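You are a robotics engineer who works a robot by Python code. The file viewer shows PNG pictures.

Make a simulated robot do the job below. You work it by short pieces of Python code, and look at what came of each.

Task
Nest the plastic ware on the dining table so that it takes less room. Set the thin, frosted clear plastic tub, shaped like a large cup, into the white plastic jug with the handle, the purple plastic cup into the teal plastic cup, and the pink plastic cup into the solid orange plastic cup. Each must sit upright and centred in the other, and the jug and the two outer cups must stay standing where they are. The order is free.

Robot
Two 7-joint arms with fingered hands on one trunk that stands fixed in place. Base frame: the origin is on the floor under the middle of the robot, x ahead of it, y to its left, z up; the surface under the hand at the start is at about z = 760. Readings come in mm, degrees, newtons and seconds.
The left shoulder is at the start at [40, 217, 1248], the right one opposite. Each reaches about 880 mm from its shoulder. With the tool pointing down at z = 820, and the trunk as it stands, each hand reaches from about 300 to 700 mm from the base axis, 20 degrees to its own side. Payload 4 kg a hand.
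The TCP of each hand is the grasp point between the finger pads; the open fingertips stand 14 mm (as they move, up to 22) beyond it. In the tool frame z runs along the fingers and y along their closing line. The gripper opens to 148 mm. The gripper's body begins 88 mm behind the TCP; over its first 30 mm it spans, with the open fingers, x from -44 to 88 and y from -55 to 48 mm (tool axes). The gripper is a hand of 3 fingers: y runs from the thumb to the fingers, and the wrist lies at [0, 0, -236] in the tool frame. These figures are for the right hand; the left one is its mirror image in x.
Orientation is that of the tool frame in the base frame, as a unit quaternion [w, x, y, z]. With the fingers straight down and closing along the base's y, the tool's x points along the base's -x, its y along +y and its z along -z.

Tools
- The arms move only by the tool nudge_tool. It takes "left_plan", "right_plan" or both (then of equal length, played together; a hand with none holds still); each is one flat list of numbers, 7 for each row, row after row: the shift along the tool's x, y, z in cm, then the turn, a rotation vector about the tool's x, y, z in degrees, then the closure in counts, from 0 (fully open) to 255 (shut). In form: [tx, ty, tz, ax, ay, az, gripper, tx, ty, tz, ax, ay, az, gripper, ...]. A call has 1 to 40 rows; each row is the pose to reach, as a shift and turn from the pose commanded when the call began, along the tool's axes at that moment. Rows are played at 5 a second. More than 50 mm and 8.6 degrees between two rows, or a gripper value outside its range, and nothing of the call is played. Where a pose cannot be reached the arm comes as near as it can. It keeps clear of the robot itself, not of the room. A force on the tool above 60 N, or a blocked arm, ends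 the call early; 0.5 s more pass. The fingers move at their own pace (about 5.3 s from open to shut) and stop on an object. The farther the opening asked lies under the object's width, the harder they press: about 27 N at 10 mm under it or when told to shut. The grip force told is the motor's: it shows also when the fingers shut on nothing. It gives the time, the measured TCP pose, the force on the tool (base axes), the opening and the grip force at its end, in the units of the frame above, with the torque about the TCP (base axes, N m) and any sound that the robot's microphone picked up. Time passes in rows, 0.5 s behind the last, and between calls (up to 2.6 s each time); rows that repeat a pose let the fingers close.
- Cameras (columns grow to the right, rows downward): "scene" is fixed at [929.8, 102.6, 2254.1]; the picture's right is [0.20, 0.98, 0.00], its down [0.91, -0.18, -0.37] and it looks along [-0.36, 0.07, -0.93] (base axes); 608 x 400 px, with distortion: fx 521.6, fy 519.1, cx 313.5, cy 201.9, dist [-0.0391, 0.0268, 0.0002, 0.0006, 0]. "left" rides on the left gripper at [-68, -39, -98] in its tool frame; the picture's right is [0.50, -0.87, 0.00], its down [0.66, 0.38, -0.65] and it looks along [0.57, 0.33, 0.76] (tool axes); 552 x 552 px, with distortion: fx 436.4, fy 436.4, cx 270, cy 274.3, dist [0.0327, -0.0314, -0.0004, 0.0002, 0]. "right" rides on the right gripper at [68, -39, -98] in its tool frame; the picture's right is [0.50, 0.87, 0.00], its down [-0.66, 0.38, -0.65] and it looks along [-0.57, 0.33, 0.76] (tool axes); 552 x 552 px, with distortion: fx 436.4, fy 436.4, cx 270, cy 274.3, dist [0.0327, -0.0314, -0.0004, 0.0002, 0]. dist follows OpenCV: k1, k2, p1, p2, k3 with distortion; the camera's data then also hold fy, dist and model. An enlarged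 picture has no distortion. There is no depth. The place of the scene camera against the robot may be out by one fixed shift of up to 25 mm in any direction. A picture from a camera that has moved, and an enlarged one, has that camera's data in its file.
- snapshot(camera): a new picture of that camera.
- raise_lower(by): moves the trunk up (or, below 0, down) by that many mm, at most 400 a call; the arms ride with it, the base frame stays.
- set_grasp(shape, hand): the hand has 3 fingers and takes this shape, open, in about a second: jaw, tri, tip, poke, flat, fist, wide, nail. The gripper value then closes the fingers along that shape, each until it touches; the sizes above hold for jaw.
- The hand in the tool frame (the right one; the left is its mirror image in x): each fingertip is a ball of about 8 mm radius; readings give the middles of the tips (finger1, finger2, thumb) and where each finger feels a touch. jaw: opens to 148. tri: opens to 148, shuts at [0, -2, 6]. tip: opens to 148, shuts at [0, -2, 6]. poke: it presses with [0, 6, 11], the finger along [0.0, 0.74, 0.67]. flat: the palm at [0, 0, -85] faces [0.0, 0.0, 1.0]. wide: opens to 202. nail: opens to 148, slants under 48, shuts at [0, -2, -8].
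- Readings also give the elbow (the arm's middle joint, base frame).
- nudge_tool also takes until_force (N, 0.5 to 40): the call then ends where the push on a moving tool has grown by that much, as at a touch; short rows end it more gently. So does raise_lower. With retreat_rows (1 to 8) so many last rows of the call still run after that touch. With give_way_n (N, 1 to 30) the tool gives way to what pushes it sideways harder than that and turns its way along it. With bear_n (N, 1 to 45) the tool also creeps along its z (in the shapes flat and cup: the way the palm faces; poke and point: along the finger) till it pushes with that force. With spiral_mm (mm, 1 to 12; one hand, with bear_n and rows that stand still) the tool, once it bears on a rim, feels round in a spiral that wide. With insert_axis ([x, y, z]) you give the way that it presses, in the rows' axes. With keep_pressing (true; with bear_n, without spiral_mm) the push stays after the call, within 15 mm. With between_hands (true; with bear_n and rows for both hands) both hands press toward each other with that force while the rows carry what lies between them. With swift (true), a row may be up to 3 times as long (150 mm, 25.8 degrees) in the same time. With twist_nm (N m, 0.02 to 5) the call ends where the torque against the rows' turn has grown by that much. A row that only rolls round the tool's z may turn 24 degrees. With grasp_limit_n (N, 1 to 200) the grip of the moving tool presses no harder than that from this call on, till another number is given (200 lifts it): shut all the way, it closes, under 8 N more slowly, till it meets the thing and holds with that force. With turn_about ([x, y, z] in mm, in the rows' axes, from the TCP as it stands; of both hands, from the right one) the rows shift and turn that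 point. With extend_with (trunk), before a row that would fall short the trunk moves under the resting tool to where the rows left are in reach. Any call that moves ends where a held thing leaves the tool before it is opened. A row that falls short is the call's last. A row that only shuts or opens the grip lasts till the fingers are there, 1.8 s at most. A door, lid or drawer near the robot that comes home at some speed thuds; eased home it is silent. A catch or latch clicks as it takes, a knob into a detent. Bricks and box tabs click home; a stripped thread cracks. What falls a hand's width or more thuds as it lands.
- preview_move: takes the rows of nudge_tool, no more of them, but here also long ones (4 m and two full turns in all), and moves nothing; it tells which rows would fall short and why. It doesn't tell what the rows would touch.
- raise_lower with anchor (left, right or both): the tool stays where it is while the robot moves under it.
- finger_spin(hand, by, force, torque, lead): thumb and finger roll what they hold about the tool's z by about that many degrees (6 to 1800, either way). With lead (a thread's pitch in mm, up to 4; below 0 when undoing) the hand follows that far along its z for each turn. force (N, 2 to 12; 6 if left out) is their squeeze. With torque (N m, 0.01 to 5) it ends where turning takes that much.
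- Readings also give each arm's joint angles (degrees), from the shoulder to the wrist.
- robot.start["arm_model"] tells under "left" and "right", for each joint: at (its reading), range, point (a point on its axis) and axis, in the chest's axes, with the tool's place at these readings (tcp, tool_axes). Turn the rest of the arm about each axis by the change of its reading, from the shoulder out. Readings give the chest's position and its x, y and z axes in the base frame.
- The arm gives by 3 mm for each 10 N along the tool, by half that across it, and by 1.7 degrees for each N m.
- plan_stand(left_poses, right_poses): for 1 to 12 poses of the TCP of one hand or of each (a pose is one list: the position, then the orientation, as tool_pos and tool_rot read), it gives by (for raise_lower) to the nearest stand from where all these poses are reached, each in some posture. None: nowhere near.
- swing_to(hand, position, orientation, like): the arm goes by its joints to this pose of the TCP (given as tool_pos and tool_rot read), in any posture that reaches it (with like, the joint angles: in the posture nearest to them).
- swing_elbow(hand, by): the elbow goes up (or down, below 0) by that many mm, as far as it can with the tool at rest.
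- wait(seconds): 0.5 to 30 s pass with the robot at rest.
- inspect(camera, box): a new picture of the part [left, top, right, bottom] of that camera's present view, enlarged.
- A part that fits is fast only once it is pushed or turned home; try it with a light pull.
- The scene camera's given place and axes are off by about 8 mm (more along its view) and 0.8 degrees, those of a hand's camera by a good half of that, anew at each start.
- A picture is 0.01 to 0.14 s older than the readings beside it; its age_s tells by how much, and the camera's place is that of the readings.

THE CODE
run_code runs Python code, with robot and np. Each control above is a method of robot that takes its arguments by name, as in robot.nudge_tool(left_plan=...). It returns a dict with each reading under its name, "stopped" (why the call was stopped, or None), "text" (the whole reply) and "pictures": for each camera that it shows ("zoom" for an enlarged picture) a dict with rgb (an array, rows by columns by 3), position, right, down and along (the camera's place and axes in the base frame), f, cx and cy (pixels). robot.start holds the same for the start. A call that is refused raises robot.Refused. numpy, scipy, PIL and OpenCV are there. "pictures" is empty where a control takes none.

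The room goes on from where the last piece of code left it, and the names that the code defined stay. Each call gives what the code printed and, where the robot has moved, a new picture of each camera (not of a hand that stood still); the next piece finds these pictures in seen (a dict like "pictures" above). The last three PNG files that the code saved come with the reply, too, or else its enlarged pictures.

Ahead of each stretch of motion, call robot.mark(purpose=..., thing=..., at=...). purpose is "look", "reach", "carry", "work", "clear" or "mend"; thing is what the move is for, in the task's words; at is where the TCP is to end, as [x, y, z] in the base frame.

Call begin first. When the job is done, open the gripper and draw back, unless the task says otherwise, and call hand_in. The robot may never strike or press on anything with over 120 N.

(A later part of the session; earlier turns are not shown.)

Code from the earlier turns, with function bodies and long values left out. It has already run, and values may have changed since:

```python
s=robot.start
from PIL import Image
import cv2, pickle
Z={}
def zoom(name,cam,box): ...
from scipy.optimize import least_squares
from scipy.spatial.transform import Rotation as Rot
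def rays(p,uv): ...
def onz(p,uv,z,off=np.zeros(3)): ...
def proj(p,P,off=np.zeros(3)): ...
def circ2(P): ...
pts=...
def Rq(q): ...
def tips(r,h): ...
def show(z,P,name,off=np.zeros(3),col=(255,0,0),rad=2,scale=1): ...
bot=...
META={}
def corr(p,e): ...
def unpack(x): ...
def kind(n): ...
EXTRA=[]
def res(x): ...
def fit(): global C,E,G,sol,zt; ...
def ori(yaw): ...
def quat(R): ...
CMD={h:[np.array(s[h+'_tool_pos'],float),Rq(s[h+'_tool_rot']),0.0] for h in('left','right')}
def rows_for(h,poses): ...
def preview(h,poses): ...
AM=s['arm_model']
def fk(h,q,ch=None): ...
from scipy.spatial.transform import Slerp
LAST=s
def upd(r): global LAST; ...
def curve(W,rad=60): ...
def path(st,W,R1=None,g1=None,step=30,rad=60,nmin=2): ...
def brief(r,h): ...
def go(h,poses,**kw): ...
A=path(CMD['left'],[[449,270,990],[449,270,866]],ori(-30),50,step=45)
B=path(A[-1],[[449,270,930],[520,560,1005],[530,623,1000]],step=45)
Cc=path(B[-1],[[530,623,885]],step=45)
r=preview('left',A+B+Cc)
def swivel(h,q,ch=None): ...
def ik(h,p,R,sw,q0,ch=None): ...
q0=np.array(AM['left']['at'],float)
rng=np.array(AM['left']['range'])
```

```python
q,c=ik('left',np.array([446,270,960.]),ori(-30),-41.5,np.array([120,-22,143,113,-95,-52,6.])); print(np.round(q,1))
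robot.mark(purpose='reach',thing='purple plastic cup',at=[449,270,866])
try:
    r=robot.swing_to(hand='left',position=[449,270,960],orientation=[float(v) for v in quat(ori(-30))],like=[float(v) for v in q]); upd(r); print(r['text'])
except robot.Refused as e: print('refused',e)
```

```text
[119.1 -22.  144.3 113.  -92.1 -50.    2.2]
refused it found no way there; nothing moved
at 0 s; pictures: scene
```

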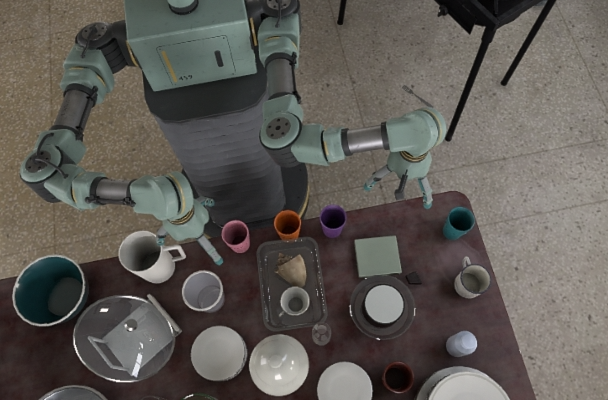

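```python
for name,p in (('purple hover',[446,270,960]),('purple',[446,270,866])):
    q=np.array(AM['left']['at'],float); print(name)
    for sw in range(-100,-161,-10):
        q,c=ik('left',np.array(p,float),ori(0),sw,q); print(sw,np.round(q),round(c,1),np.round(fk('left',q)[2][3]))
def pv(h,poses):
    r=robot.preview_move(**{h+'_plan':rows_for(h,poses)}); return r['text'].split('\n')[0]
for yaw in (-60,-30,0,30,60):
    A=path(CMD['left'],[[449,270,960],[449,270,866]],ori(yaw),50,step=30)
    print(yaw,len(A),pv('left',A))
    print('  long',pv('left',[([449,270,960],ori(yaw),0),([449,270,866],ori(yaw),0)]))
```

```text
purple hover
-100 [  74.  -38.   79.  113.  -39. -119.   57.] 0.0 [ 337.   14. 1171.]
-110 [  66.  -36.   66.  113.  -26. -133.   68.] 0.0 [ 331.   24. 1130.]
-120 [  58.  -32.   55.  113.   -7. -151.   85.] 0.0 [ 324.   41. 1092.]
-130 [  53.  -29.   48.  113.   24. -180.  115.] 2.9 [ 318.   57. 1067.]
-140 [  53.  -29.   47.  113.   24. -180.  115.] 12.6 [ 317.   58. 1064.]
-150 [  52.  -29.   46.  113.   25. -180.  116.] 22.3 [ 315.   58. 1062.]
-160 [  52.  -29.   46.  113.   25. -180.  116.] 32.0 [ 314.   59. 1059.]
purple
-100 [  64.  -37.   81.  108.  -33. -109.   56.] 0.1 [ 321.   20. 1114.]
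-110 [  55.  -35.   69.  108.  -22. -121.   66.] 0.0 [ 307.   29. 1077.]
-120 [  48.  -32.   57.  108.   -8. -134.   79.] 0.0 [ 292.   45. 1042.]
-130 [  42.  -28.   47.  108.    9. -149.   95.] 0.0 [ 278.   66. 1011.]
-140 [  36.  -22.   38.  108.   38. -172.  124.] 0.0 [264.  94. 984.]
-150 [  35.  -22.   36.  108.   47. -180.  133.] 8.8 [261.  98. 979.]
-160 [  34.  -21.   35.  107.   49. -180.  134.] 18.1 [258. 101. 975.]
-60 17 left hand would fall short: row 9, 10, 11, 12, 13, 14, 15, 16, 17 (row 9: joint 2, 6 at its end (1 is at the shoulder); short by 28.0 mm and 5.0 degrees; another posture of the arm reaches the last pose; with extend_with the robot looks for a place from which the rows are in reach)
  long every row is in reach
-30 17 left hand would fall short: row 9, 10, 11, 12, 13, 14, 15, 16, 17 (row 9: joint 2, 6 at its end (1 is at the shoulder); short by 28.0 mm and 3.0 degrees; another posture of the arm reaches the last pose; with extend_with the robot looks for a place from which the rows are in reach)
  long every row is in reach
0 17 left hand would fall short: row 9, 10, 11, 12, 13, 14, 15, 16, 17 (row 9: joint 2, 6 at its end (1 is at the shoulder); short by 28.0 mm and 0.0 degrees; another posture of the arm reaches the last pose; with extend_with the robot looks for a place from which the rows are in reach)
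  long every row is in reach
30 17 left hand would fall short: row 9, 10, 11, 12, 13, 14, 15, 16, 17 (row 9: joint 2, 6 at its end (1 is at the shoulder); short by 28.0 mm and 3.0 degrees; another posture of the arm reaches the last pose; with extend_with the robot looks for a place from which the rows are in reach)
  long every row is in reach
60 17 left hand would fall short: row 9, 10, 11, 12, 13, 14, 15, 16, 17 (row 9: joint 2, 6 at its end (1 is at the shoulder); short by 28.0 mm and 5.0 degrees; another posture of the arm reaches the last pose; with extend_with the robot looks for a place from which the rows are in reach)
  long every row is in reach
at 0 s; pictures: scene
```

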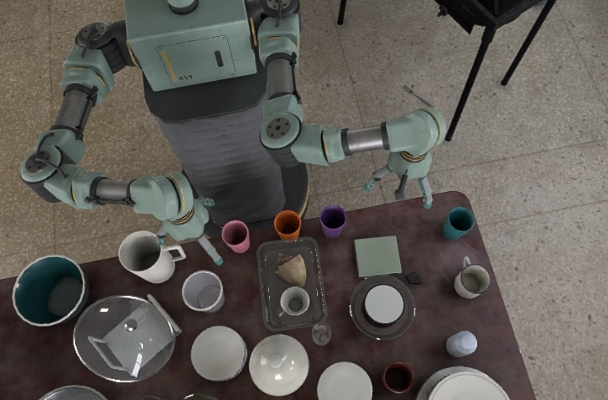

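```python
for W in ([[486,400,960],[449,270,940],[449,270,866]],[[449,270,1100],[449,270,866]],[[530,330,1000],[449,270,940],[449,270,866]],[[560,330,1050],[449,270,940],[449,270,866]],[[440,380,1000],[449,270,940],[449,270,866]]):
  for st in (20,48):
    A=path(CMD['left'],W,ori(-30),50,step=st)
    print(W,st,len(A),pv('left',A)[:170])
A=[(np.array([449,270,960.]),ori(-30),0)]
A+=path(A[-1],[[449,270,866]],g1=50)
A+=path(A[-1],[[449,270,930],[520,560,1005],[530,623,1000]],step=45)
print(pv('left',A))
```

```text
[[486, 400, 960], [449, 270, 940], [449, 270, 866]] 20 28 left hand would fall short: row 18, 19, 20, 21, 22, 23, 24, 25, 26, 27, 28 (row 18: the arm would meet the robot's body; short by 18.0 mm and 1.0 degrees; another posture
[[486, 400, 960], [449, 270, 940], [449, 270, 866]] 48 12 every row is in reach
[[449, 270, 1100], [449, 270, 866]] 20 29 left hand would fall short: row 10, 11, 12, 13, 14, 15, 16, 17, 18, 19, 20, 21, 22, 23, 24, 25, 26, 27, 28, 29 (row 10: joint 2, 6 at its end (1 is at the shoulder); shor
[[449, 270, 1100], [449, 270, 866]] 48 12 left hand would fall short: row 5, 6, 7, 8, 9, 10, 11, 12 (row 5: joint 2, 6 at its end (1 is at the shoulder); short by 45.0 mm and 3.0 degrees; another posture of the a
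[[530, 330, 1000], [449, 270, 940], [449, 270, 866]] 20 27 left hand would fall short: row 16, 17, 18, 19, 20, 21, 22, 23, 24, 25, 26, 27 (row 16: the arm would meet the robot's body; short by 19.0 mm and 2.0 degrees; another pos
[[530, 330, 1000], [449, 270, 940], [449, 270, 866]] 48 11 left hand would fall short: row 7, 8, 9, 10, 11 (row 7: the arm would meet the robot's body; short by 46.0 mm and 4.0 degrees; another posture of the arm reaches the last
[[560, 330, 1050], [449, 270, 940], [449, 270, 866]] 20 28 left hand would fall short: row 16, 17, 18, 19, 20, 21, 22, 23, 24, 25, 26, 27, 28 (row 16: the arm would meet the robot's body; short by 20.0 mm and 2.0 degrees; another
[[560, 330, 1050], [449, 270, 940], [449, 270, 866]] 48 12 left hand would fall short: row 7, 8, 9, 10, 11, 12 (row 7: the arm would meet the robot's body; short by 34.0 mm and 3.0 degrees; another posture of the arm reaches the 
[[440, 380, 1000], [449, 270, 940], [449, 270, 866]] 20 26 left hand would fall short: row 15, 16, 17, 18, 19, 20, 21, 22, 23, 24, 25, 26 (row 15: the arm would meet the robot's body; short by 19.0 mm and 2.0 degrees; another pos
[[440, 380, 1000], [449, 270, 940], [449, 270, 866]] 48 11 every row is in reach
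every row is in reach
at 0 s; pictures: scene
```

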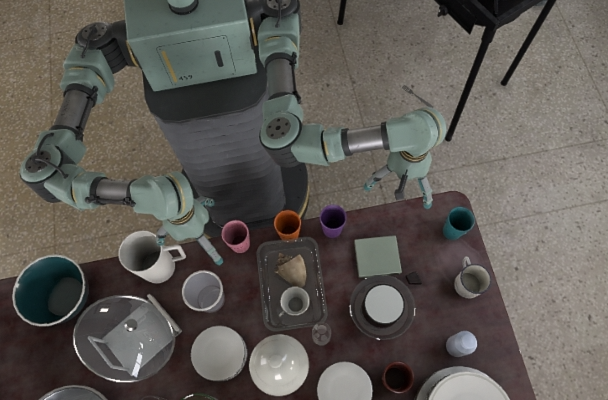

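```python
def pv2(h,poses):
    r=robot.preview_move(**{h+'_plan':rows_for(h,poses)}); k=[k for k in r if 'fingertips' in k][0]
    return r['text'].split('\n')[0][:170], np.round(np.mean(r[k],0),1).tolist(), np.array(r[k])[:,2].tolist()
for W in ([[470,380,960],[449,270,912]],[[460,340,950],[449,270,912]],[[455,310,960],[449,270,912]],[[449,270,912]]):
  for st in (30,40):
    A=path(CMD['left'],W,ori(-30),50,step=st,rad=120)
    B=path(A[-1],[[449,270,866]],step=20)
    Cc=path(B[-1],[[449,270,905],[500,480,1005],[530,623,1000]],step=45)
    print(W,st,len(A),pv2('left',A)); print('    ',pv2('left',A+B)); print('    ',pv2('left',A+B+Cc))
```

```text
[[470, 380, 960], [449, 270, 912]] 30 15 ("left hand would fall short: row 10, 11, 12, 13, 14, 15 (row 10: the arm would meet the robot's body; short by 9.0 mm and 1.0 degrees; another posture of the arm reaches t", [448.0, 270.0, 906.7], [907.0, 907.0, 906.0])
     ("left hand would fall short: row 10, 11, 12, 13, 14, 15, 16, 17, 18, 19 (row 10: the arm would meet the robot's body; short by 9.0 mm and 1.0 degrees; another posture of t", [448.0, 270.0, 860.7], [861.0, 861.0, 860.0])
     ("left hand would fall short: row 10, 11, 12, 13, 14, 15, 16, 17, 18, 19, 20, 21, 22, 23 (row 10: the arm would meet the robot's body; short by 9.0 mm and 1.0 degrees; anot", [528.0, 623.0, 995.0], [995.0, 995.0, 995.0])
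[[470, 380, 960], [449, 270, 912]] 40 12 ("left hand would fall short: row 8, 9, 10, 11, 12 (row 8: the arm would meet the robot's body; short by 22.0 mm and 2.0 degrees; another posture of the arm reaches the las", [448.0, 270.0, 906.7], [907.0, 907.0, 906.0])
     ("left hand would fall short: row 8, 9, 10, 11, 12, 13, 14, 15, 16 (row 8: the arm would meet the robot's body; short by 22.0 mm and 2.0 degrees; another posture of the arm", [448.0, 270.0, 860.7], [861.0, 861.0, 860.0])
     ("left hand would fall short: row 8, 9, 10, 11, 12, 13, 14, 15, 16, 17, 18, 19, 20, 21 (row 8: the arm would meet the robot's body; short by 22.0 mm and 2.0 degrees; anothe", [528.0, 623.0, 995.0], [995.0, 995.0, 995.0])
[[460, 340, 950], [449, 270, 912]] 30 15 ("left hand would fall short: row 10, 11, 12, 13, 14, 15 (row 10: the arm would meet the robot's body; short by 27.0 mm and 3.0 degrees; another posture of the arm reaches ", [448.0, 270.0, 906.7], [907.0, 907.0, 906.0])
     ("left hand would fall short: row 10, 11, 12, 13, 14, 15, 16, 17, 18, 19 (row 10: the arm would meet the robot's body; short by 27.0 mm and 3.0 degrees; another posture of ", [448.0, 270.0, 860.7], [861.0, 861.0, 860.0])
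     ("left hand would fall short: row 10, 11, 12, 13, 14, 15, 16, 17, 18, 19, 20, 21, 22, 23 (row 10: the arm would meet the robot's body; short by 27.0 mm and 3.0 degrees; ano", [528.0, 623.0, 995.0], [995.0, 995.0, 995.0])
[[460, 340, 950], [449, 270, 912]] 40 11 ("left hand would fall short: row 7, 8, 9, 10, 11 (row 7: the arm would meet the robot's body; short by 19.0 mm and 2.0 degrees; another posture of the arm reaches the last", [448.0, 270.0, 906.7], [907.0, 907.0, 906.0])
     ("left hand would fall short: row 7, 8, 9, 10, 11, 12, 13, 14, 15 (row 7: the arm would meet the robot's body; short by 19.0 mm and 2.0 degrees; another posture of the arm ", [448.0, 270.0, 860.7], [861.0, 861.0, 860.0])
     ("left hand would fall short: row 7, 8, 9, 10, 11, 12, 13, 14, 15, 16, 17, 18, 19 (row 7: the arm would meet the robot's body; short by 19.0 mm and 2.0 degrees; another pos", [528.0, 623.0, 995.0], [995.0, 995.0, 995.0])
[[455, 310, 960], [449, 270, 912]] 30 15 ("left hand would fall short: row 9, 10, 11, 12, 13, 14, 15 (row 9: the arm would meet the robot's body; short by 17.0 mm and 2.0 degrees; another posture of the arm reache", [448.0, 270.0, 906.7], [907.0, 907.0, 906.0])
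     ("left hand would fall short: row 9, 10, 11, 12, 13, 14, 15, 16, 17, 18, 19 (row 9: the arm would meet the robot's body; short by 17.0 mm and 2.0 degrees; another posture o", [448.0, 270.0, 860.7], [861.0, 861.0, 860.0])
     ("left hand would fall short: row 9, 10, 11, 12, 13, 14, 15, 16, 17, 18, 19, 20, 21, 22, 23 (row 9: the arm would meet the robot's body; short by 17.0 mm and 2.0 degrees; a", [528.0, 623.0, 995.0], [995.0, 995.0, 995.0])
[[455, 310, 960], [449, 270, 912]] 40 11 ("left hand would fall short: row 7, 8, 9, 10, 11 (row 7: the arm would meet the robot's body; short by 32.0 mm and 3.0 degrees; another posture of the arm reaches the last", [448.0, 270.0, 906.7], [907.0, 907.0, 906.0])
     ("left hand would fall short: row 7, 8, 9, 10, 11, 12, 13, 14, 15 (row 7: the arm would meet the robot's body; short by 32.0 mm and 3.0 degrees; another posture of the arm ", [448.0, 270.0, 860.7], [861.0, 861.0, 860.0])
     ("left hand would fall short: row 7, 8, 9, 10, 11, 12, 13, 14, 15, 16, 17, 18, 19 (row 7: the arm would meet the robot's body; short by 32.0 mm and 3.0 degrees; another pos", [528.0, 623.0, 995.0], [995.0, 995.0, 995.0])
[[449, 270, 912]] 30 15 ("left hand would fall short: row 9, 10, 11, 12, 13, 14, 15 (row 9: the arm would meet the robot's body; short by 21.0 mm and 2.0 degrees; another posture of the arm reache", [448.0, 270.0, 906.7], [907.0, 907.0, 906.0])
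     ("left hand would fall short: row 9, 10, 11, 12, 13, 14, 15, 16, 17, 18, 19 (row 9: the arm would meet the robot's body; short by 21.0 mm and 2.0 degrees; another posture o", [448.0, 270.0, 860.7], [861.0, 861.0, 860.0])
     ("left hand would fall short: row 9, 10, 11, 12, 13, 14, 15, 16, 17, 18, 19, 20, 21, 22, 23 (row 9: the arm would meet the robot's body; short by 21.0 mm and 2.0 degrees; a", [528.0, 623.0, 995.0], [995.0, 995.0, 995.0])
[[449, 270, 912]] 40 11 ("left hand would fall short: row 7, 8, 9, 10, 11 (row 7: the arm would meet the robot's body; short by 34.0 mm and 4.0 degrees; another posture of the arm reaches the last", [448.0, 270.0, 906.7], [907.0, 907.0, 906.0])
     ("left hand would fall short: row 7, 8, 9, 10, 11, 12, 13, 14, 15 (row 7: the arm would meet the robot's body; short by 34.0 mm and 4.0 degrees; another posture of the arm ", [448.0, 270.0, 860.7], [861.0, 861.0, 860.0])
     ("left hand would fall short: row 7, 8, 9, 10, 11, 12, 13, 14, 15, 16, 17, 18, 19 (row 7: the arm would meet the robot's body; short by 34.0 mm and 4.0 degrees; another pos", [528.0, 623.0, 995.0], [995.0, 995.0, 995.0])
at 0 s; pictures: scene
```

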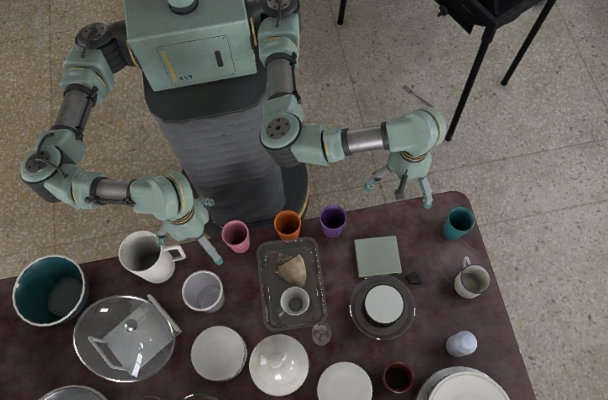

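```python
robot.mark(purpose='reach',thing='purple plastic cup',at=[449,270,866])
for p in ([455,295,1020],[460,315,1025],[466,340,1035]):
    best=None
    for sw in range(-60,-36,2):
        q,c=ik('left',np.array(p,float)-[3,0,0],ori(-20),sw,np.array([120,-22,143,113,-95,-52,6.]))
        m=min((q-rng[:,0]).min(),(rng[:,1]-q).min())
        if best is None or m>best[0]: best=(m,q,sw)
    print(p,best)
    try:
        r=robot.swing_to(hand='left',position=p,orientation=[float(v) for v in quat(ori(-20))],like=[float(v) for v in best[1]]); upd(r); print(r['text']); break
    except robot.Refused as e: print('refused',e)
```

```text
[455, 295, 1020] (np.float64(4.2189355375643345), array([ 126.44625218,  -18.78106446,  142.36730275,  111.36101854, -103.13671089,  -54.14284401,   19.51447594]), -40)
refused it found no way there; nothing moved
[460, 315, 1025] (np.float64(6.4883502294525215), array([ 125.95046316,  -16.36534815,  140.51164977,  109.14616131, -104.65127503,  -55.43520831,   19.62395943]), -40)
t: 3.5
left_tool_pos: [460.4, 315.8, 1024.6]
left_tool_rot: [0.002, 0.172, 0.985, -0.001]
left_ft_force: [-0.3, 0.1, -0.1]
left_wrist_torque: [0.01, -0.03, -0.01]
left_grip_width: 148.1
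left_grasp_force: 0.1
left_shape: jaw
left_fingertips: [[-70.2, 41.3, 5.6], [71.1, 41.2, 6.0], [-0.1, -82.1, 7.0]]
left_joint angles: [126.4, -16.3, 140.7, 109.7, -104.4, -54.9, 19.2]
left_elbow: [341.4, 130.7, 1440.8]
right_tool_pos: [516.9, -71.4, 1135.6]
right_tool_rot: [-0.001, -0.001, 1.0, -0.001]
right_ft_force: [-0.6, 0.9, 0.7]
right_wrist_torque: [-0.01, -0.02, -0.02]
right_grip_width: 148.0
right_grasp_force: 0.0
right_shape: jaw
right_fingertips: [[71.2, 40.9, 6.2], [-71.3, 41.3, 5.5], [0.3, -82.1, 6.1]]
right_joint angles: [99.9, 20.2, -81.8, 87.8, -126.3, 127.3, 114.0]
right_elbow: [384.2, -313.3, 1316.4]
trunk travel left (down, up): [-418.0, 88.0]
chest position: [6.4, 0.4, 1247.2]
chest axes: [[1.0, 0.0, -0.005], [0.0, 1.0, 0.0], [0.005, 0.0, 1.0]]
at 3 s; pictures: scene, left
```

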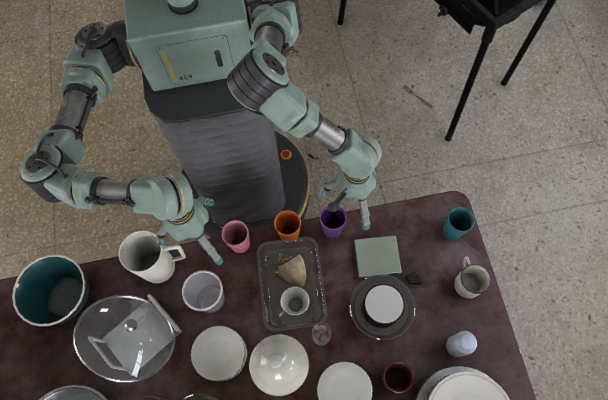

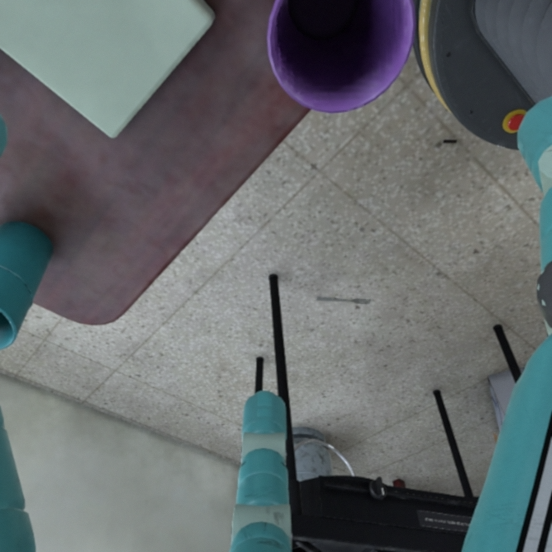

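```python
def zm(name,cam,box):
    z=zoom(name,cam,box); META[name]=cam; return z
def ring(c,z,r,n=36): 
    a=np.linspace(0,2*np.pi,n,endpoint=False); return np.c_[c[0]+r*np.cos(a),c[1]+r*np.sin(a),np.full(n,z)]
z=zm('l_purple2','left',[255,0,425,170])
show(corr(z,E['left']),ring(C['purple'],G['cup'][0],G['cup'][1]),'a.png',rad=1)
z=zm('l_teal2','left',[0,210,150,360])
show(corr(z,E['left']),np.r_[ring(C['teal'],G['cup'][0],G['cup'][1]),ring(C['teal'],zt+2,G['cup'][2])],'b.png',rad=1)
A=path(CMD['left'],[[449,270,930],[449,270,866]],ori(-30),60,step=25)
Cc=path(A[-1],[[449,270,915],[500,480,1005],[530,623,1000]],ori(-50),step=40)
D=path(Cc[-1],[[530,623,885]],step=15)
print(len(A),pv2('left',A)); print(pv2('left',A+Cc)); print(len(A+Cc+D),pv2('left',A+Cc+D))
```

```text
l_purple2 {'f': 1424.0, 'cx': 48.8, 'cy': 888.7} (552, 552, 3)
l_teal2 {'f': 1610.4, 'cx': 991.1, 'cy': 236.4} (552, 552, 3)
11 ('every row is in reach', [448.0, 269.7, 860.3], [860.0, 861.0, 860.0])
('every row is in reach', [530.7, 622.0, 995.0], [995.0, 995.0, 995.0])
39 ('every row is in reach', [530.0, 622.3, 880.0], [880.0, 880.0, 880.0])
at 3 s; pictures: scene, a.png, b.png
```

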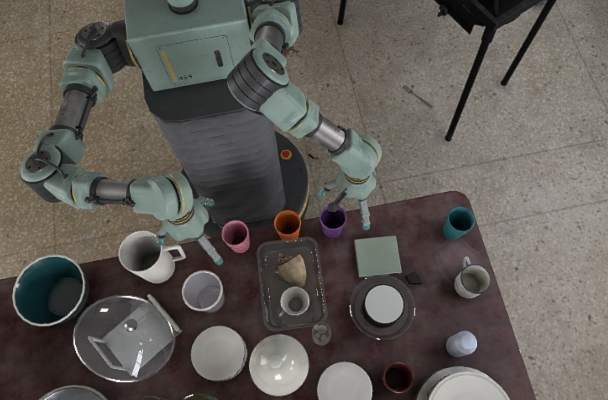

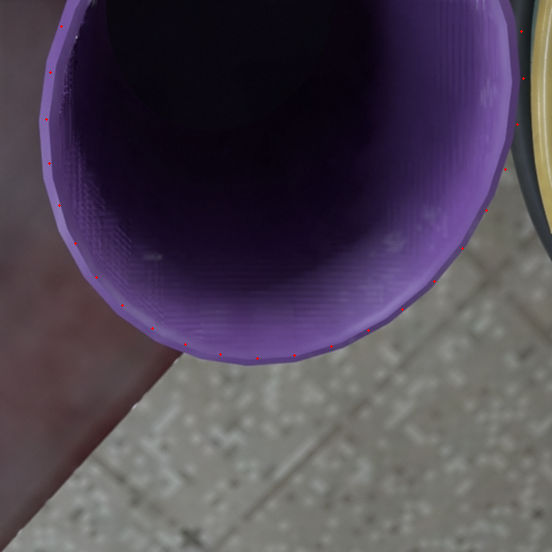

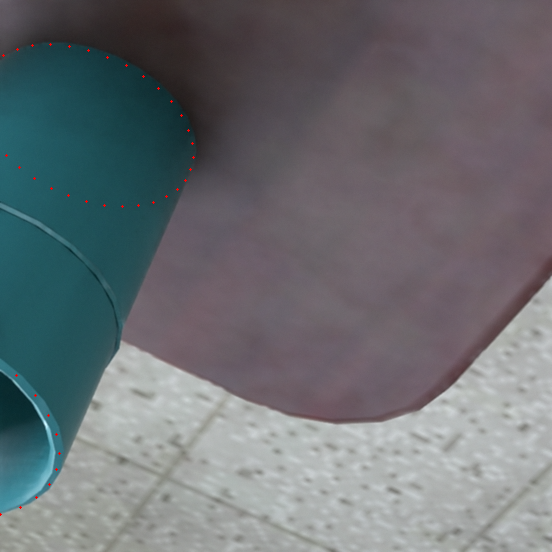

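```python
pts[('purple','l_purple2')]=[(57,15),(44,65),(39,122),(43,178),(56,230),(82,277),(117,316),(157,343),(200,358),(248,365),(297,362),(345,346),(392,321),(433,285),(470,240),(497,185),(513,135),(519,78),(514,22)]
pts[('teal','l_teal2')]=[(0,359),(22,378),(45,404),(58,432),(61,456),(53,483),(30,502)]
bot[('teal','l_teal2')]=[(20,47),(55,42),(100,49),(145,72),(180,103),(196,140)]
fit()
c=C['purple']
A=path(CMD['left'],[[c[0],c[1],930],[c[0],c[1],868]],ori(-30),80,step=25)
A+= [A[-1]]
print(len(A),pv2('left',A))
robot.mark(purpose='reach',thing='purple plastic cup',at=[float(c[0]),float(c[1]),868])
r=go('left',A)
```

```text
cost 26.296021953580986 n 266 table 761.1 2.2
scene [16.67 -8.47 -5.75 -0.39 -0.06  0.41] [4.3 4.3 2.8 0.2 0.2 0.1]
left [ 2.05 -3.46 -5.17 -0.2  -0.18 -0.34] [1.4 1.5 1.8 0.2 0.2 0.1]
right [ 2.73  0.66 10.6  -0.3   0.12  0.  ] [1.7 2.  1.6 0.2 0.2 0.2]
pink [439.96  -8.54] [1.2 1. ]
orange [439.97 141.51] [1.1 1. ]
purple [449.51 271.06] [1.1 1. ]
teal [530.23 624.11] [1.4 1.5]
tub [ 586.67 -117.33] [1.3 1.2]
jug [ 461.23 -257.43] [2.6 2.3]
cup [873.11  37.8   27.8 ] [2.  0.1 0.6]
tub [886.33  54.93  39.91] [2.1 0.3 0.4]
jug [937.67  56.57  48.89] [6.5 0.4 2.1]
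11 ('every row is in reach', [448.3, 270.7, 862.3], [862.0, 863.0, 862.0])
stopped: None
  t 5.9
  left_tool_pos [446.2, 270.1, 868.4]
  left_tool_rot [-0.003, 0.258, 0.966, 0.0]
  left_ft_force [-0.3, -0.5, -0.1]
  left_wrist_torque [-0.01, -0.01, -0.02]
  left_grip_width 98.7
  left_grasp_force 0.1
  left_shape jaw
  left_fingertips [[-50.5, 28.9, 5.4], [49.9, 28.8, 5.9], [-0.5, -58.1, 6.4]]
  left_joint angles [107.3, -19.5, 146.9, 108.6, -81.6, -43.3, -7.8]
  left_elbow [381.4, 112.1, 1326.7]
  chest position [6.6, -0.7, 1247.1]
at 6 s; pictures: scene, left
```

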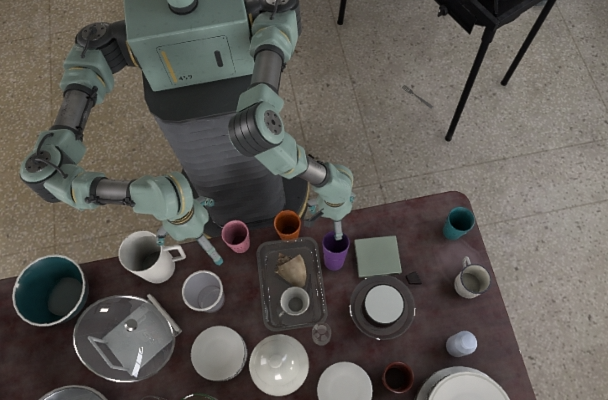

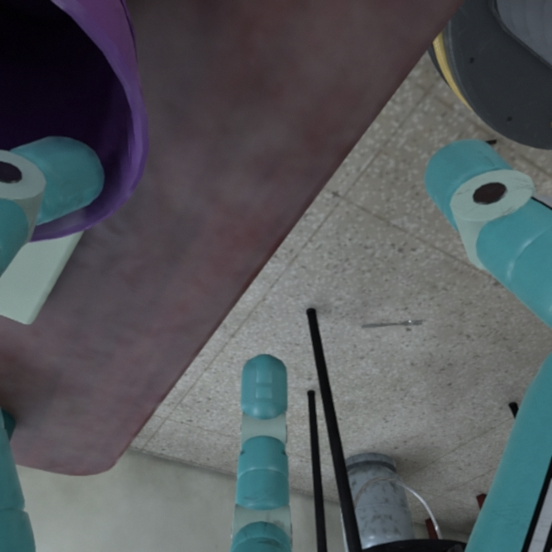

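```python
print(r['text'])
z=zm('s_p3','scene',[290,205,385,285])
z=zm('l_p3','left',[0,0,280,280])
for a in A: print(np.round(a[0],1),np.round(a[2]))
```

```text
t: 5.9
left_tool_pos: [446.2, 270.1, 868.4]
left_tool_rot: [-0.003, 0.258, 0.966, 0.0]
left_ft_force: [-0.3, -0.5, -0.1]
left_wrist_torque: [-0.01, -0.01, -0.02]
left_grip_width: 98.7
left_grasp_force: 0.1
left_shape: jaw
left_fingertips: [[-50.5, 28.9, 5.4], [49.9, 28.8, 5.9], [-0.5, -58.1, 6.4]]
left_joint angles: [107.3, -19.5, 146.9, 108.6, -81.6, -43.3, -7.8]
left_elbow: [381.4, 112.1, 1326.7]
right_tool_pos: [516.9, -71.6, 1135.6]
right_tool_rot: [-0.001, -0.001, 1.0, -0.001]
right_ft_force: [-0.4, 0.2, -0.3]
right_wrist_torque: [0.01, 0.03, 0.0]
right_grip_width: 148.0
right_grasp_force: 0.0
right_shape: jaw
right_fingertips: [[71.2, 40.9, 6.2], [-71.3, 41.3, 5.5], [0.3, -82.1, 6.1]]
right_joint angles: [100.0, 20.2, -81.8, 87.8, -126.3, 127.3, 114.0]
right_elbow: [386.6, -314.0, 1312.8]
left joints allow a turn about the tool's z of: [160.0, -170.0]
trunk travel left (down, up): [-418.0, 88.0]
chest position: [6.6, -0.7, 1247.1]
chest axes: [[1.0, 0.0, -0.0051], [0.0, 1.0, 0.0002], [0.0051, -0.0002, 1.0]]
s_p3 {'f': 2571.0, 'cx': 185.4, 'cy': -15.5} (397, 608, 3)
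l_p3 {'f': 865.9, 'cx': 532.1, 'cy': 540.3} (552, 552, 3)
[ 459.9  313.8 1020.4] 8.0
[ 458.6  308.5 1009.1] 16.0
[456.7 300.6 992.5] 24.0
[454.4 291.3 972.1] 32.0
[452.3 282.7 949.3] 40.0
[450.8 276.2 925.8] 48.0
[449.8 272.5 903.7] 56.0
[449.5 271.1 885.2] 64.0
[449.5 271.1 872.6] 72.0
[449.5 271.1 868. ] 80.0
[449.5 271.1 868. ] 80.0
at 6 s; pictures: 085_zoom.png, 086_zoom.png
```

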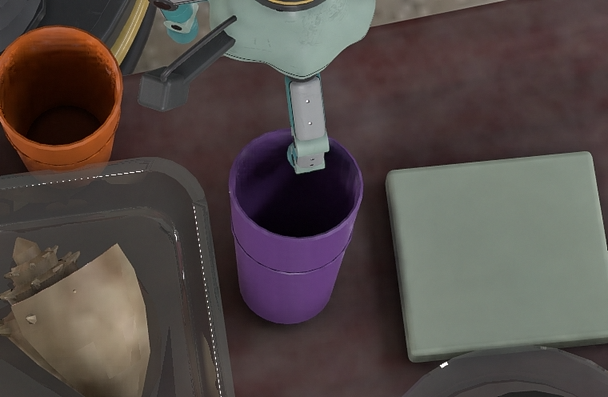

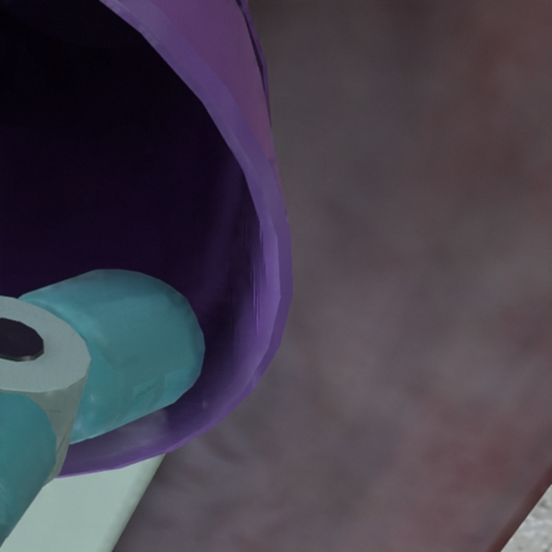

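```python
o={'s_p3':[(270,131),(247,144),(233,164),(229,188),(238,215),(260,235),(295,243),(330,233),(354,210),(363,183),(357,160),(340,141)],
   'l_p3':[(117,0),(160,34),(203,80),(243,128),(272,177),(289,232),(293,290),(282,338),(256,385),(215,425),(166,454),(113,471),(62,477)]}
for v in o:
    print(v,np.round(circ2(onz(corr(Z[v],E[META[v]]),o[v],G['cup'][0])),1))
print('bottom',np.round(circ2(onz(corr(Z['s_p3'],E['scene']),[(241,292),(252,312),(270,322),(290,324),(312,317),(330,298)],zt+2)),1))
def f(x):
    n=np.array([x[3],x[4],1.]); n/=np.linalg.norm(n); R=[]
    for v in o:
        p=corr(Z[v],E[META[v]]); d=rays(p,o[v]); t=((x[:3]-p['position'])@n)/(d@n); P=p['position']+d*t[:,None]
        R+=list(np.linalg.norm(P-x[:3],axis=1)-G['cup'][1])
    return R
so=least_squares(f,[530,262,873,0,0]); print(so.x,so.cost)
print(tips(LAST,'left'))
print(Z['l_p3']['position'],seen['left']['position'])
sn=robot.snapshot(camera='scene'); print(sn['text'])
a=s['pictures']['scene']['rgb'].astype(int); b=sn['pictures']['scene']['rgb'].astype(int)
Image.fromarray(cv2.resize(np.clip(abs(a-b)*3,0,255).astype('uint8'),None,fx=2,fy=2)).save('a.png')
```

```text
s_p3 [523.5 262.   36.3   1.3]
l_p3 [520.8 258.8  31.9   0.8]
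bottom [548.  254.7  28.8   0.4]
[525.67230157 261.35534217 877.388992    -0.27164901   0.09635574] 11.066024259831114
[[504.35228077 269.98106787 862.66257056]
 [417.27100494 319.95370675 862.74481054]
 [417.62816053 219.49744781 862.08717963]]
[487.3 201.4 965.9] [487.3 201.4 965.9]
taken
at 6 s; pictures: a.png
```

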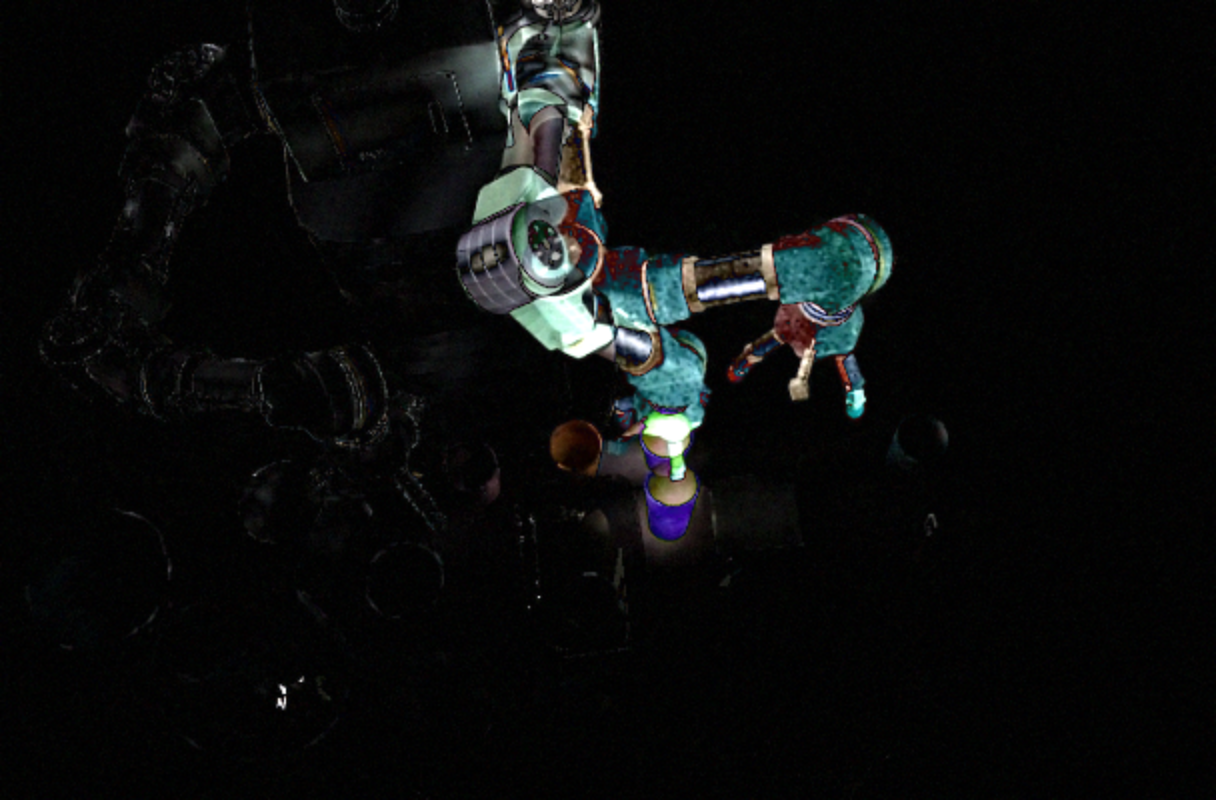

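```python
p0=CMD['left'][0].copy()
A=path(CMD['left'],[p0+[42,-15,0],p0+[52,-18,45],[556,251,918]],step=9,rad=15)
print(len(A),pv2('left',A))
robot.mark(purpose='mend',thing='purple plastic cup',at=[556,251,918])
r=go('left',A)
```

```text
24 ('every row is in reach', [557.7, 250.7, 912.0], [912.0, 912.0, 912.0])
stopped: None
  t 11.2
  left_tool_pos [557.8, 250.2, 918.4]
  left_tool_rot [-0.003, 0.258, 0.966, 0.0]
  left_ft_force [0.2, -0.1, 0.6]
  left_wrist_torque [-0.01, 0.0, -0.03]
  left_grip_width 99.1
  left_grasp_force 0.0
  left_shape jaw
  left_fingertips [[-50.7, 29.0, 5.7], [49.9, 28.8, 5.9], [0.7, -58.6, 6.2]]
  left_joint angles [106.6, -20.2, 140.4, 83.8, -100.8, -58.5, 29.1]
  left_elbow [379.2, 107.6, 1327.9]
  chest position [6.8, -0.7, 1247.2]
at 11 s; pictures: scene, left
```

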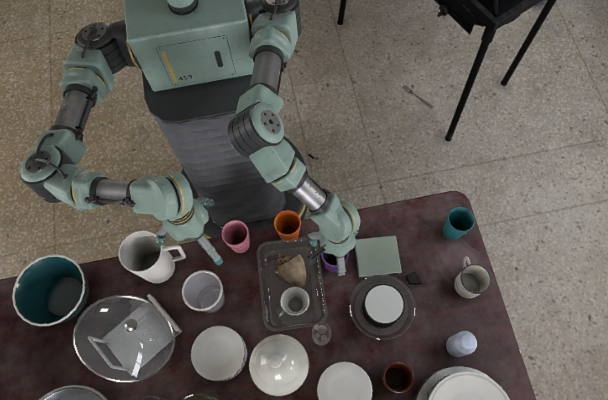

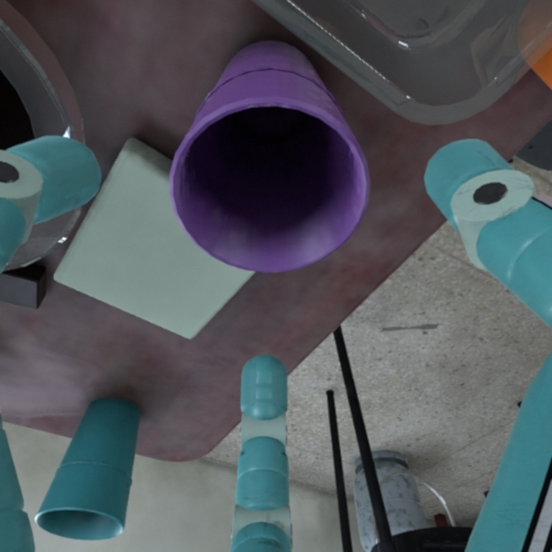

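```python
from scipy.ndimage import map_coordinates, gaussian_filter
def edgepts(v,c,z,r,w=2.0,n=48,amask=None):
    p=corr(Z[v],E[META[v]]); im=gaussian_filter(Z[v]['rgb'].astype(float),(1,1,0)); H,W_=im.shape[:2]; out=[]
    for a in np.linspace(0,2*np.pi,n,endpoint=False):
        if amask and not amask(np.degrees(a)): continue
        rr=np.linspace(r-w,r+w,61); uv=proj(p,np.c_[c[0]+rr*np.cos(a),c[1]+rr*np.sin(a),np.full(61,z)])
        if (uv<2).any() or (uv[:,0]>W_-3).any() or (uv[:,1]>H-3).any(): continue
        pr=np.array([map_coordinates(im[:,:,k],[uv[:,1],uv[:,0]],order=1) for k in range(3)])
        g=np.linalg.norm(np.gradient(pr,axis=1),axis=0); out.append(uv[np.argmax(g)])
    return np.array(out)
z=zm('l_p4','left',[140,30,400,290])
show(corr(z,E['left']),np.r_[ring([556,251],G['cup'][0],G['cup'][1]),ring([556,251],zt+2,G['cup'][2])],'a.png',rad=1,scale=2)
z=zm('l_teal4','left',[10,390,170,550])
show(corr(z,E['left']),np.r_[ring(C['teal'],G['cup'][0],G['cup'][1]),ring(C['teal'],zt+2,G['cup'][2])],'b.png',rad=1,scale=2)
```

```text
l_p4 {'f': 928.9, 'cx': 275.9, 'cy': 517.1} (552, 552, 3)
l_teal4 {'f': 1513.4, 'cx': 896.1, 'cy': -398.6} (552, 552, 3)
at 11 s; pictures: a.png, b.png
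```

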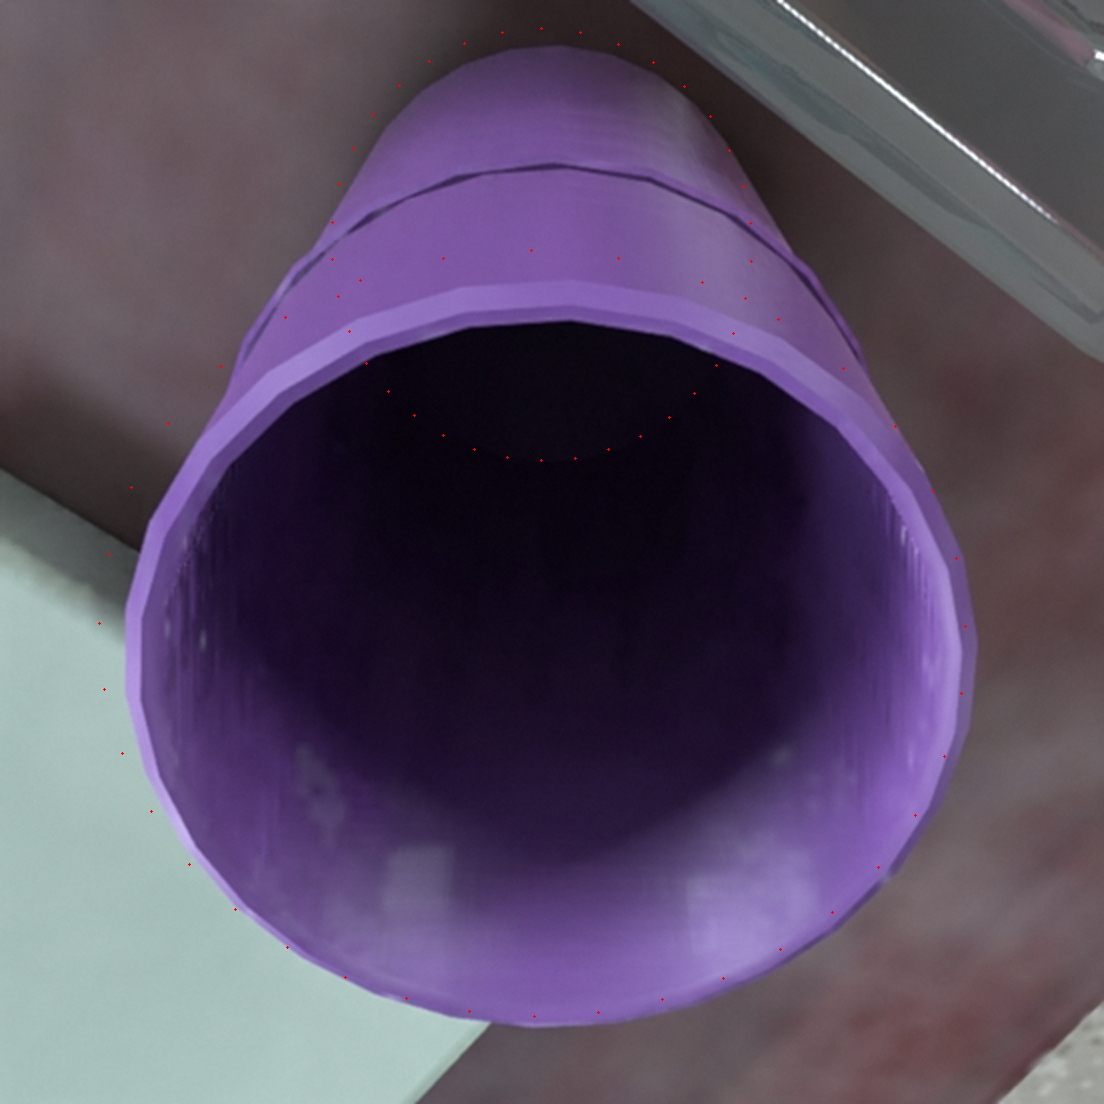

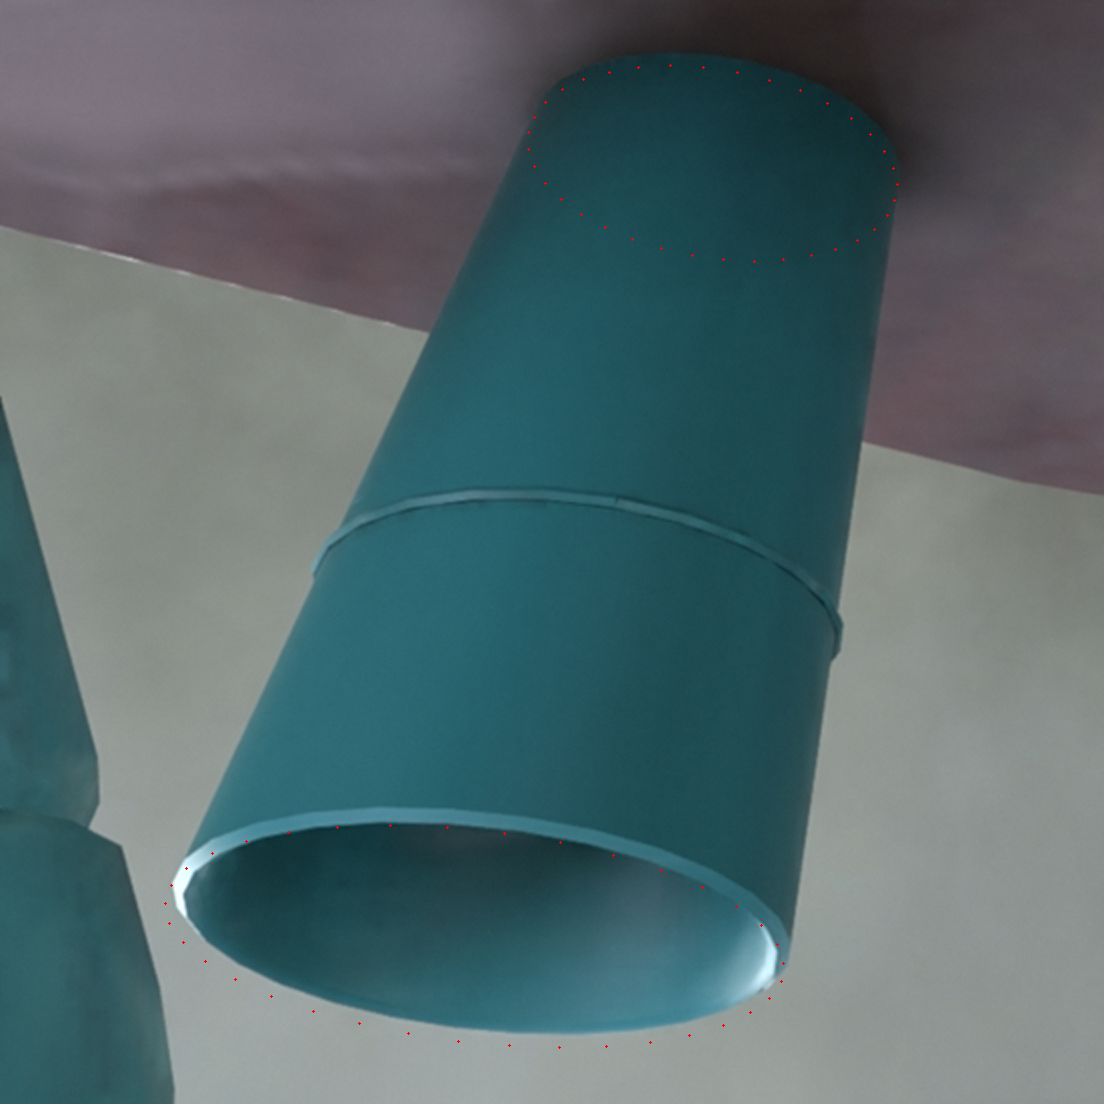

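```python
h2=lambda L:[((u+.5)/2-.5,(v+.5)/2-.5) for u,v in L]
pts[('teal','l_teal4')]=h2([(173,886),(190,857),(240,832),(310,814),(390,807),(480,813),(570,829),(660,854),(735,890),(780,925),(790,953),(775,987),(730,1010),(650,1028),(560,1033),(460,1025),(370,1008),(280,979),(210,944)])
bot[('teal','l_teal4')]=h2([(560,80),(610,59),(670,52),(740,59),(805,78),(860,110),(890,145)])
P4=h2([(570,281),(465,286),(365,316),(275,368),(203,440),(150,522),(126,610),(127,695),(148,778),(188,853),(240,913),(305,963),(378,997),(455,1018),(535,1027),(615,1022),(695,1004),(768,973),(832,932),(890,877),(938,810),(966,733),(977,647),(964,560),(923,470),(862,392),(778,333),(678,296)])
def ex1(E,C,G,zt):
    P=onz(corr(Z['l_p4'],E['left']),P4,G['cup'][0]); c=circ2(P); return np.hypot(P[:,0]-c[0],P[:,1]-c[1])-G['cup'][1]
EXTRA.append(ex1); fit()
cp=circ2(onz(corr(Z['l_p4'],E['left']),P4,G['cup'][0])); print(cp)
print('uncorrected',circ2(onz(Z['l_p4'],P4,G['cup'][0])))
z=robot.snapshot(camera='left')['pictures']['left']
show(corr(z,E['left']),tips(LAST,'left'),'a.png',scale=2)
print(proj(z,tips(LAST,'left'))*2,proj(corr(z,E['left']),tips(LAST,'left'))*2)
```

```text
cost 33.50849325058879 n 320 table 759.5 1.9
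scene [16.94 -8.52 -7.3  -0.39 -0.08  0.43] [4.2 4.1 2.6 0.2 0.2 0.1]
left [ 2.32 -4.68 -5.98 -0.41 -0.19 -0.3 ] [1.2 1.4 1.7 0.1 0.2 0.1]
right [ 2.32  0.07 10.53 -0.26  0.1   0.03] [1.7 1.9 1.6 0.2 0.2 0.2]
pink [439.58  -9.1 ] [1.1 1. ]
orange [439.65 141.22] [1.1 0.9]
purple [449.19 270.7 ] [1.  0.9]
teal [530.3  624.71] [1.3 1.4]
tub [ 586.5  -118.17] [1.2 1.2]
jug [ 460.62 -258.62] [2.6 2.3]
cup [872.11  37.88  27.67] [1.9 0.1 0.5]
tub [885.26  55.03  40.01] [2.1 0.3 0.4]
jug [936.24  56.7   49.04] [6.4 0.4 2.1]
(np.float64(553.6824640238186), np.float64(251.4820718457248), np.float64(37.86515120552716), np.float64(0.17311349117790106))
uncorrected (np.float64(552.4673756894241), np.float64(256.6754809662954), np.float64(37.24126961877203), np.float64(0.13508241731938483))
[[121.48211264 301.29726416]
 [532.90972589 733.59139069]
 [938.44961031 304.73501633]] [[129.65798489 341.55756631]
 [523.25155016 744.26839431]
 [904.88354526 348.10464536]]
at 11 s; pictures: a.png
```

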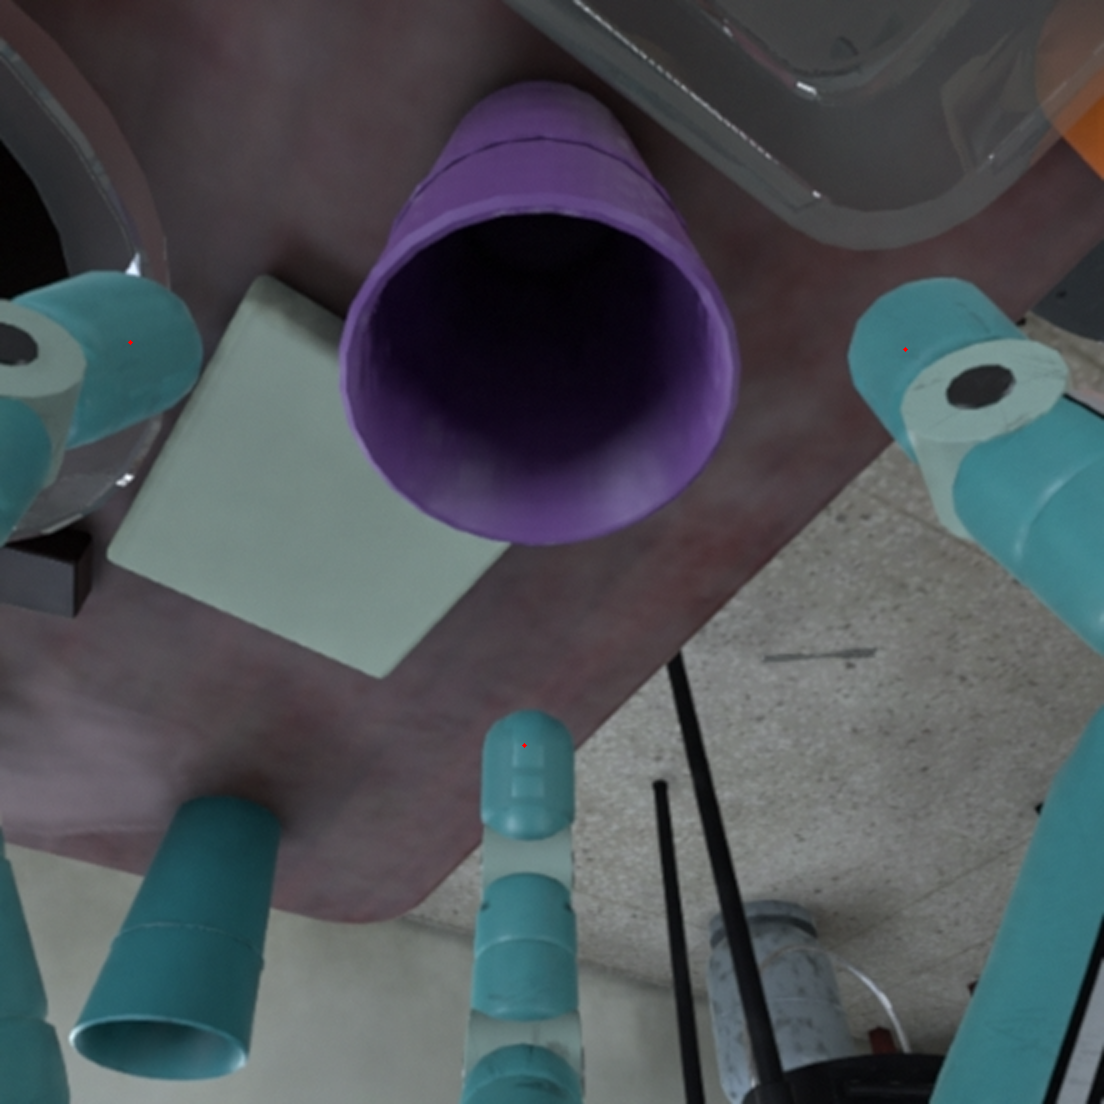

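```python
robot.mark(purpose='reach',thing='purple plastic cup',at=[553.7,251.5,866])
A=path(CMD['left'],[[553.9,251.5,890],[553.9,251.5,866]],g1=95,step=14)
r=go('left',A)
```

```text
stopped: None
  t 12.7
  left_tool_pos [553.4, 252.2, 865.9]
  left_tool_rot [-0.003, 0.258, 0.966, 0.0]
  left_ft_force [-0.3, 0.3, 0.4]
  left_wrist_torque [-0.01, -0.03, 0.02]
  left_grip_width 92.7
  left_grasp_force 0.0
  left_shape jaw
  left_fingertips [[-47.1, 26.9, 5.5], [47.0, 26.5, 5.9], [-0.5, -55.9, 6.1]]
  left_joint angles [100.3, -19.4, 140.4, 81.2, -98.0, -54.5, 26.1]
  left_elbow [389.9, 110.9, 1287.9]
  chest position [7.0, -0.7, 1247.2]
at 13 s; pictures: scene, left
```

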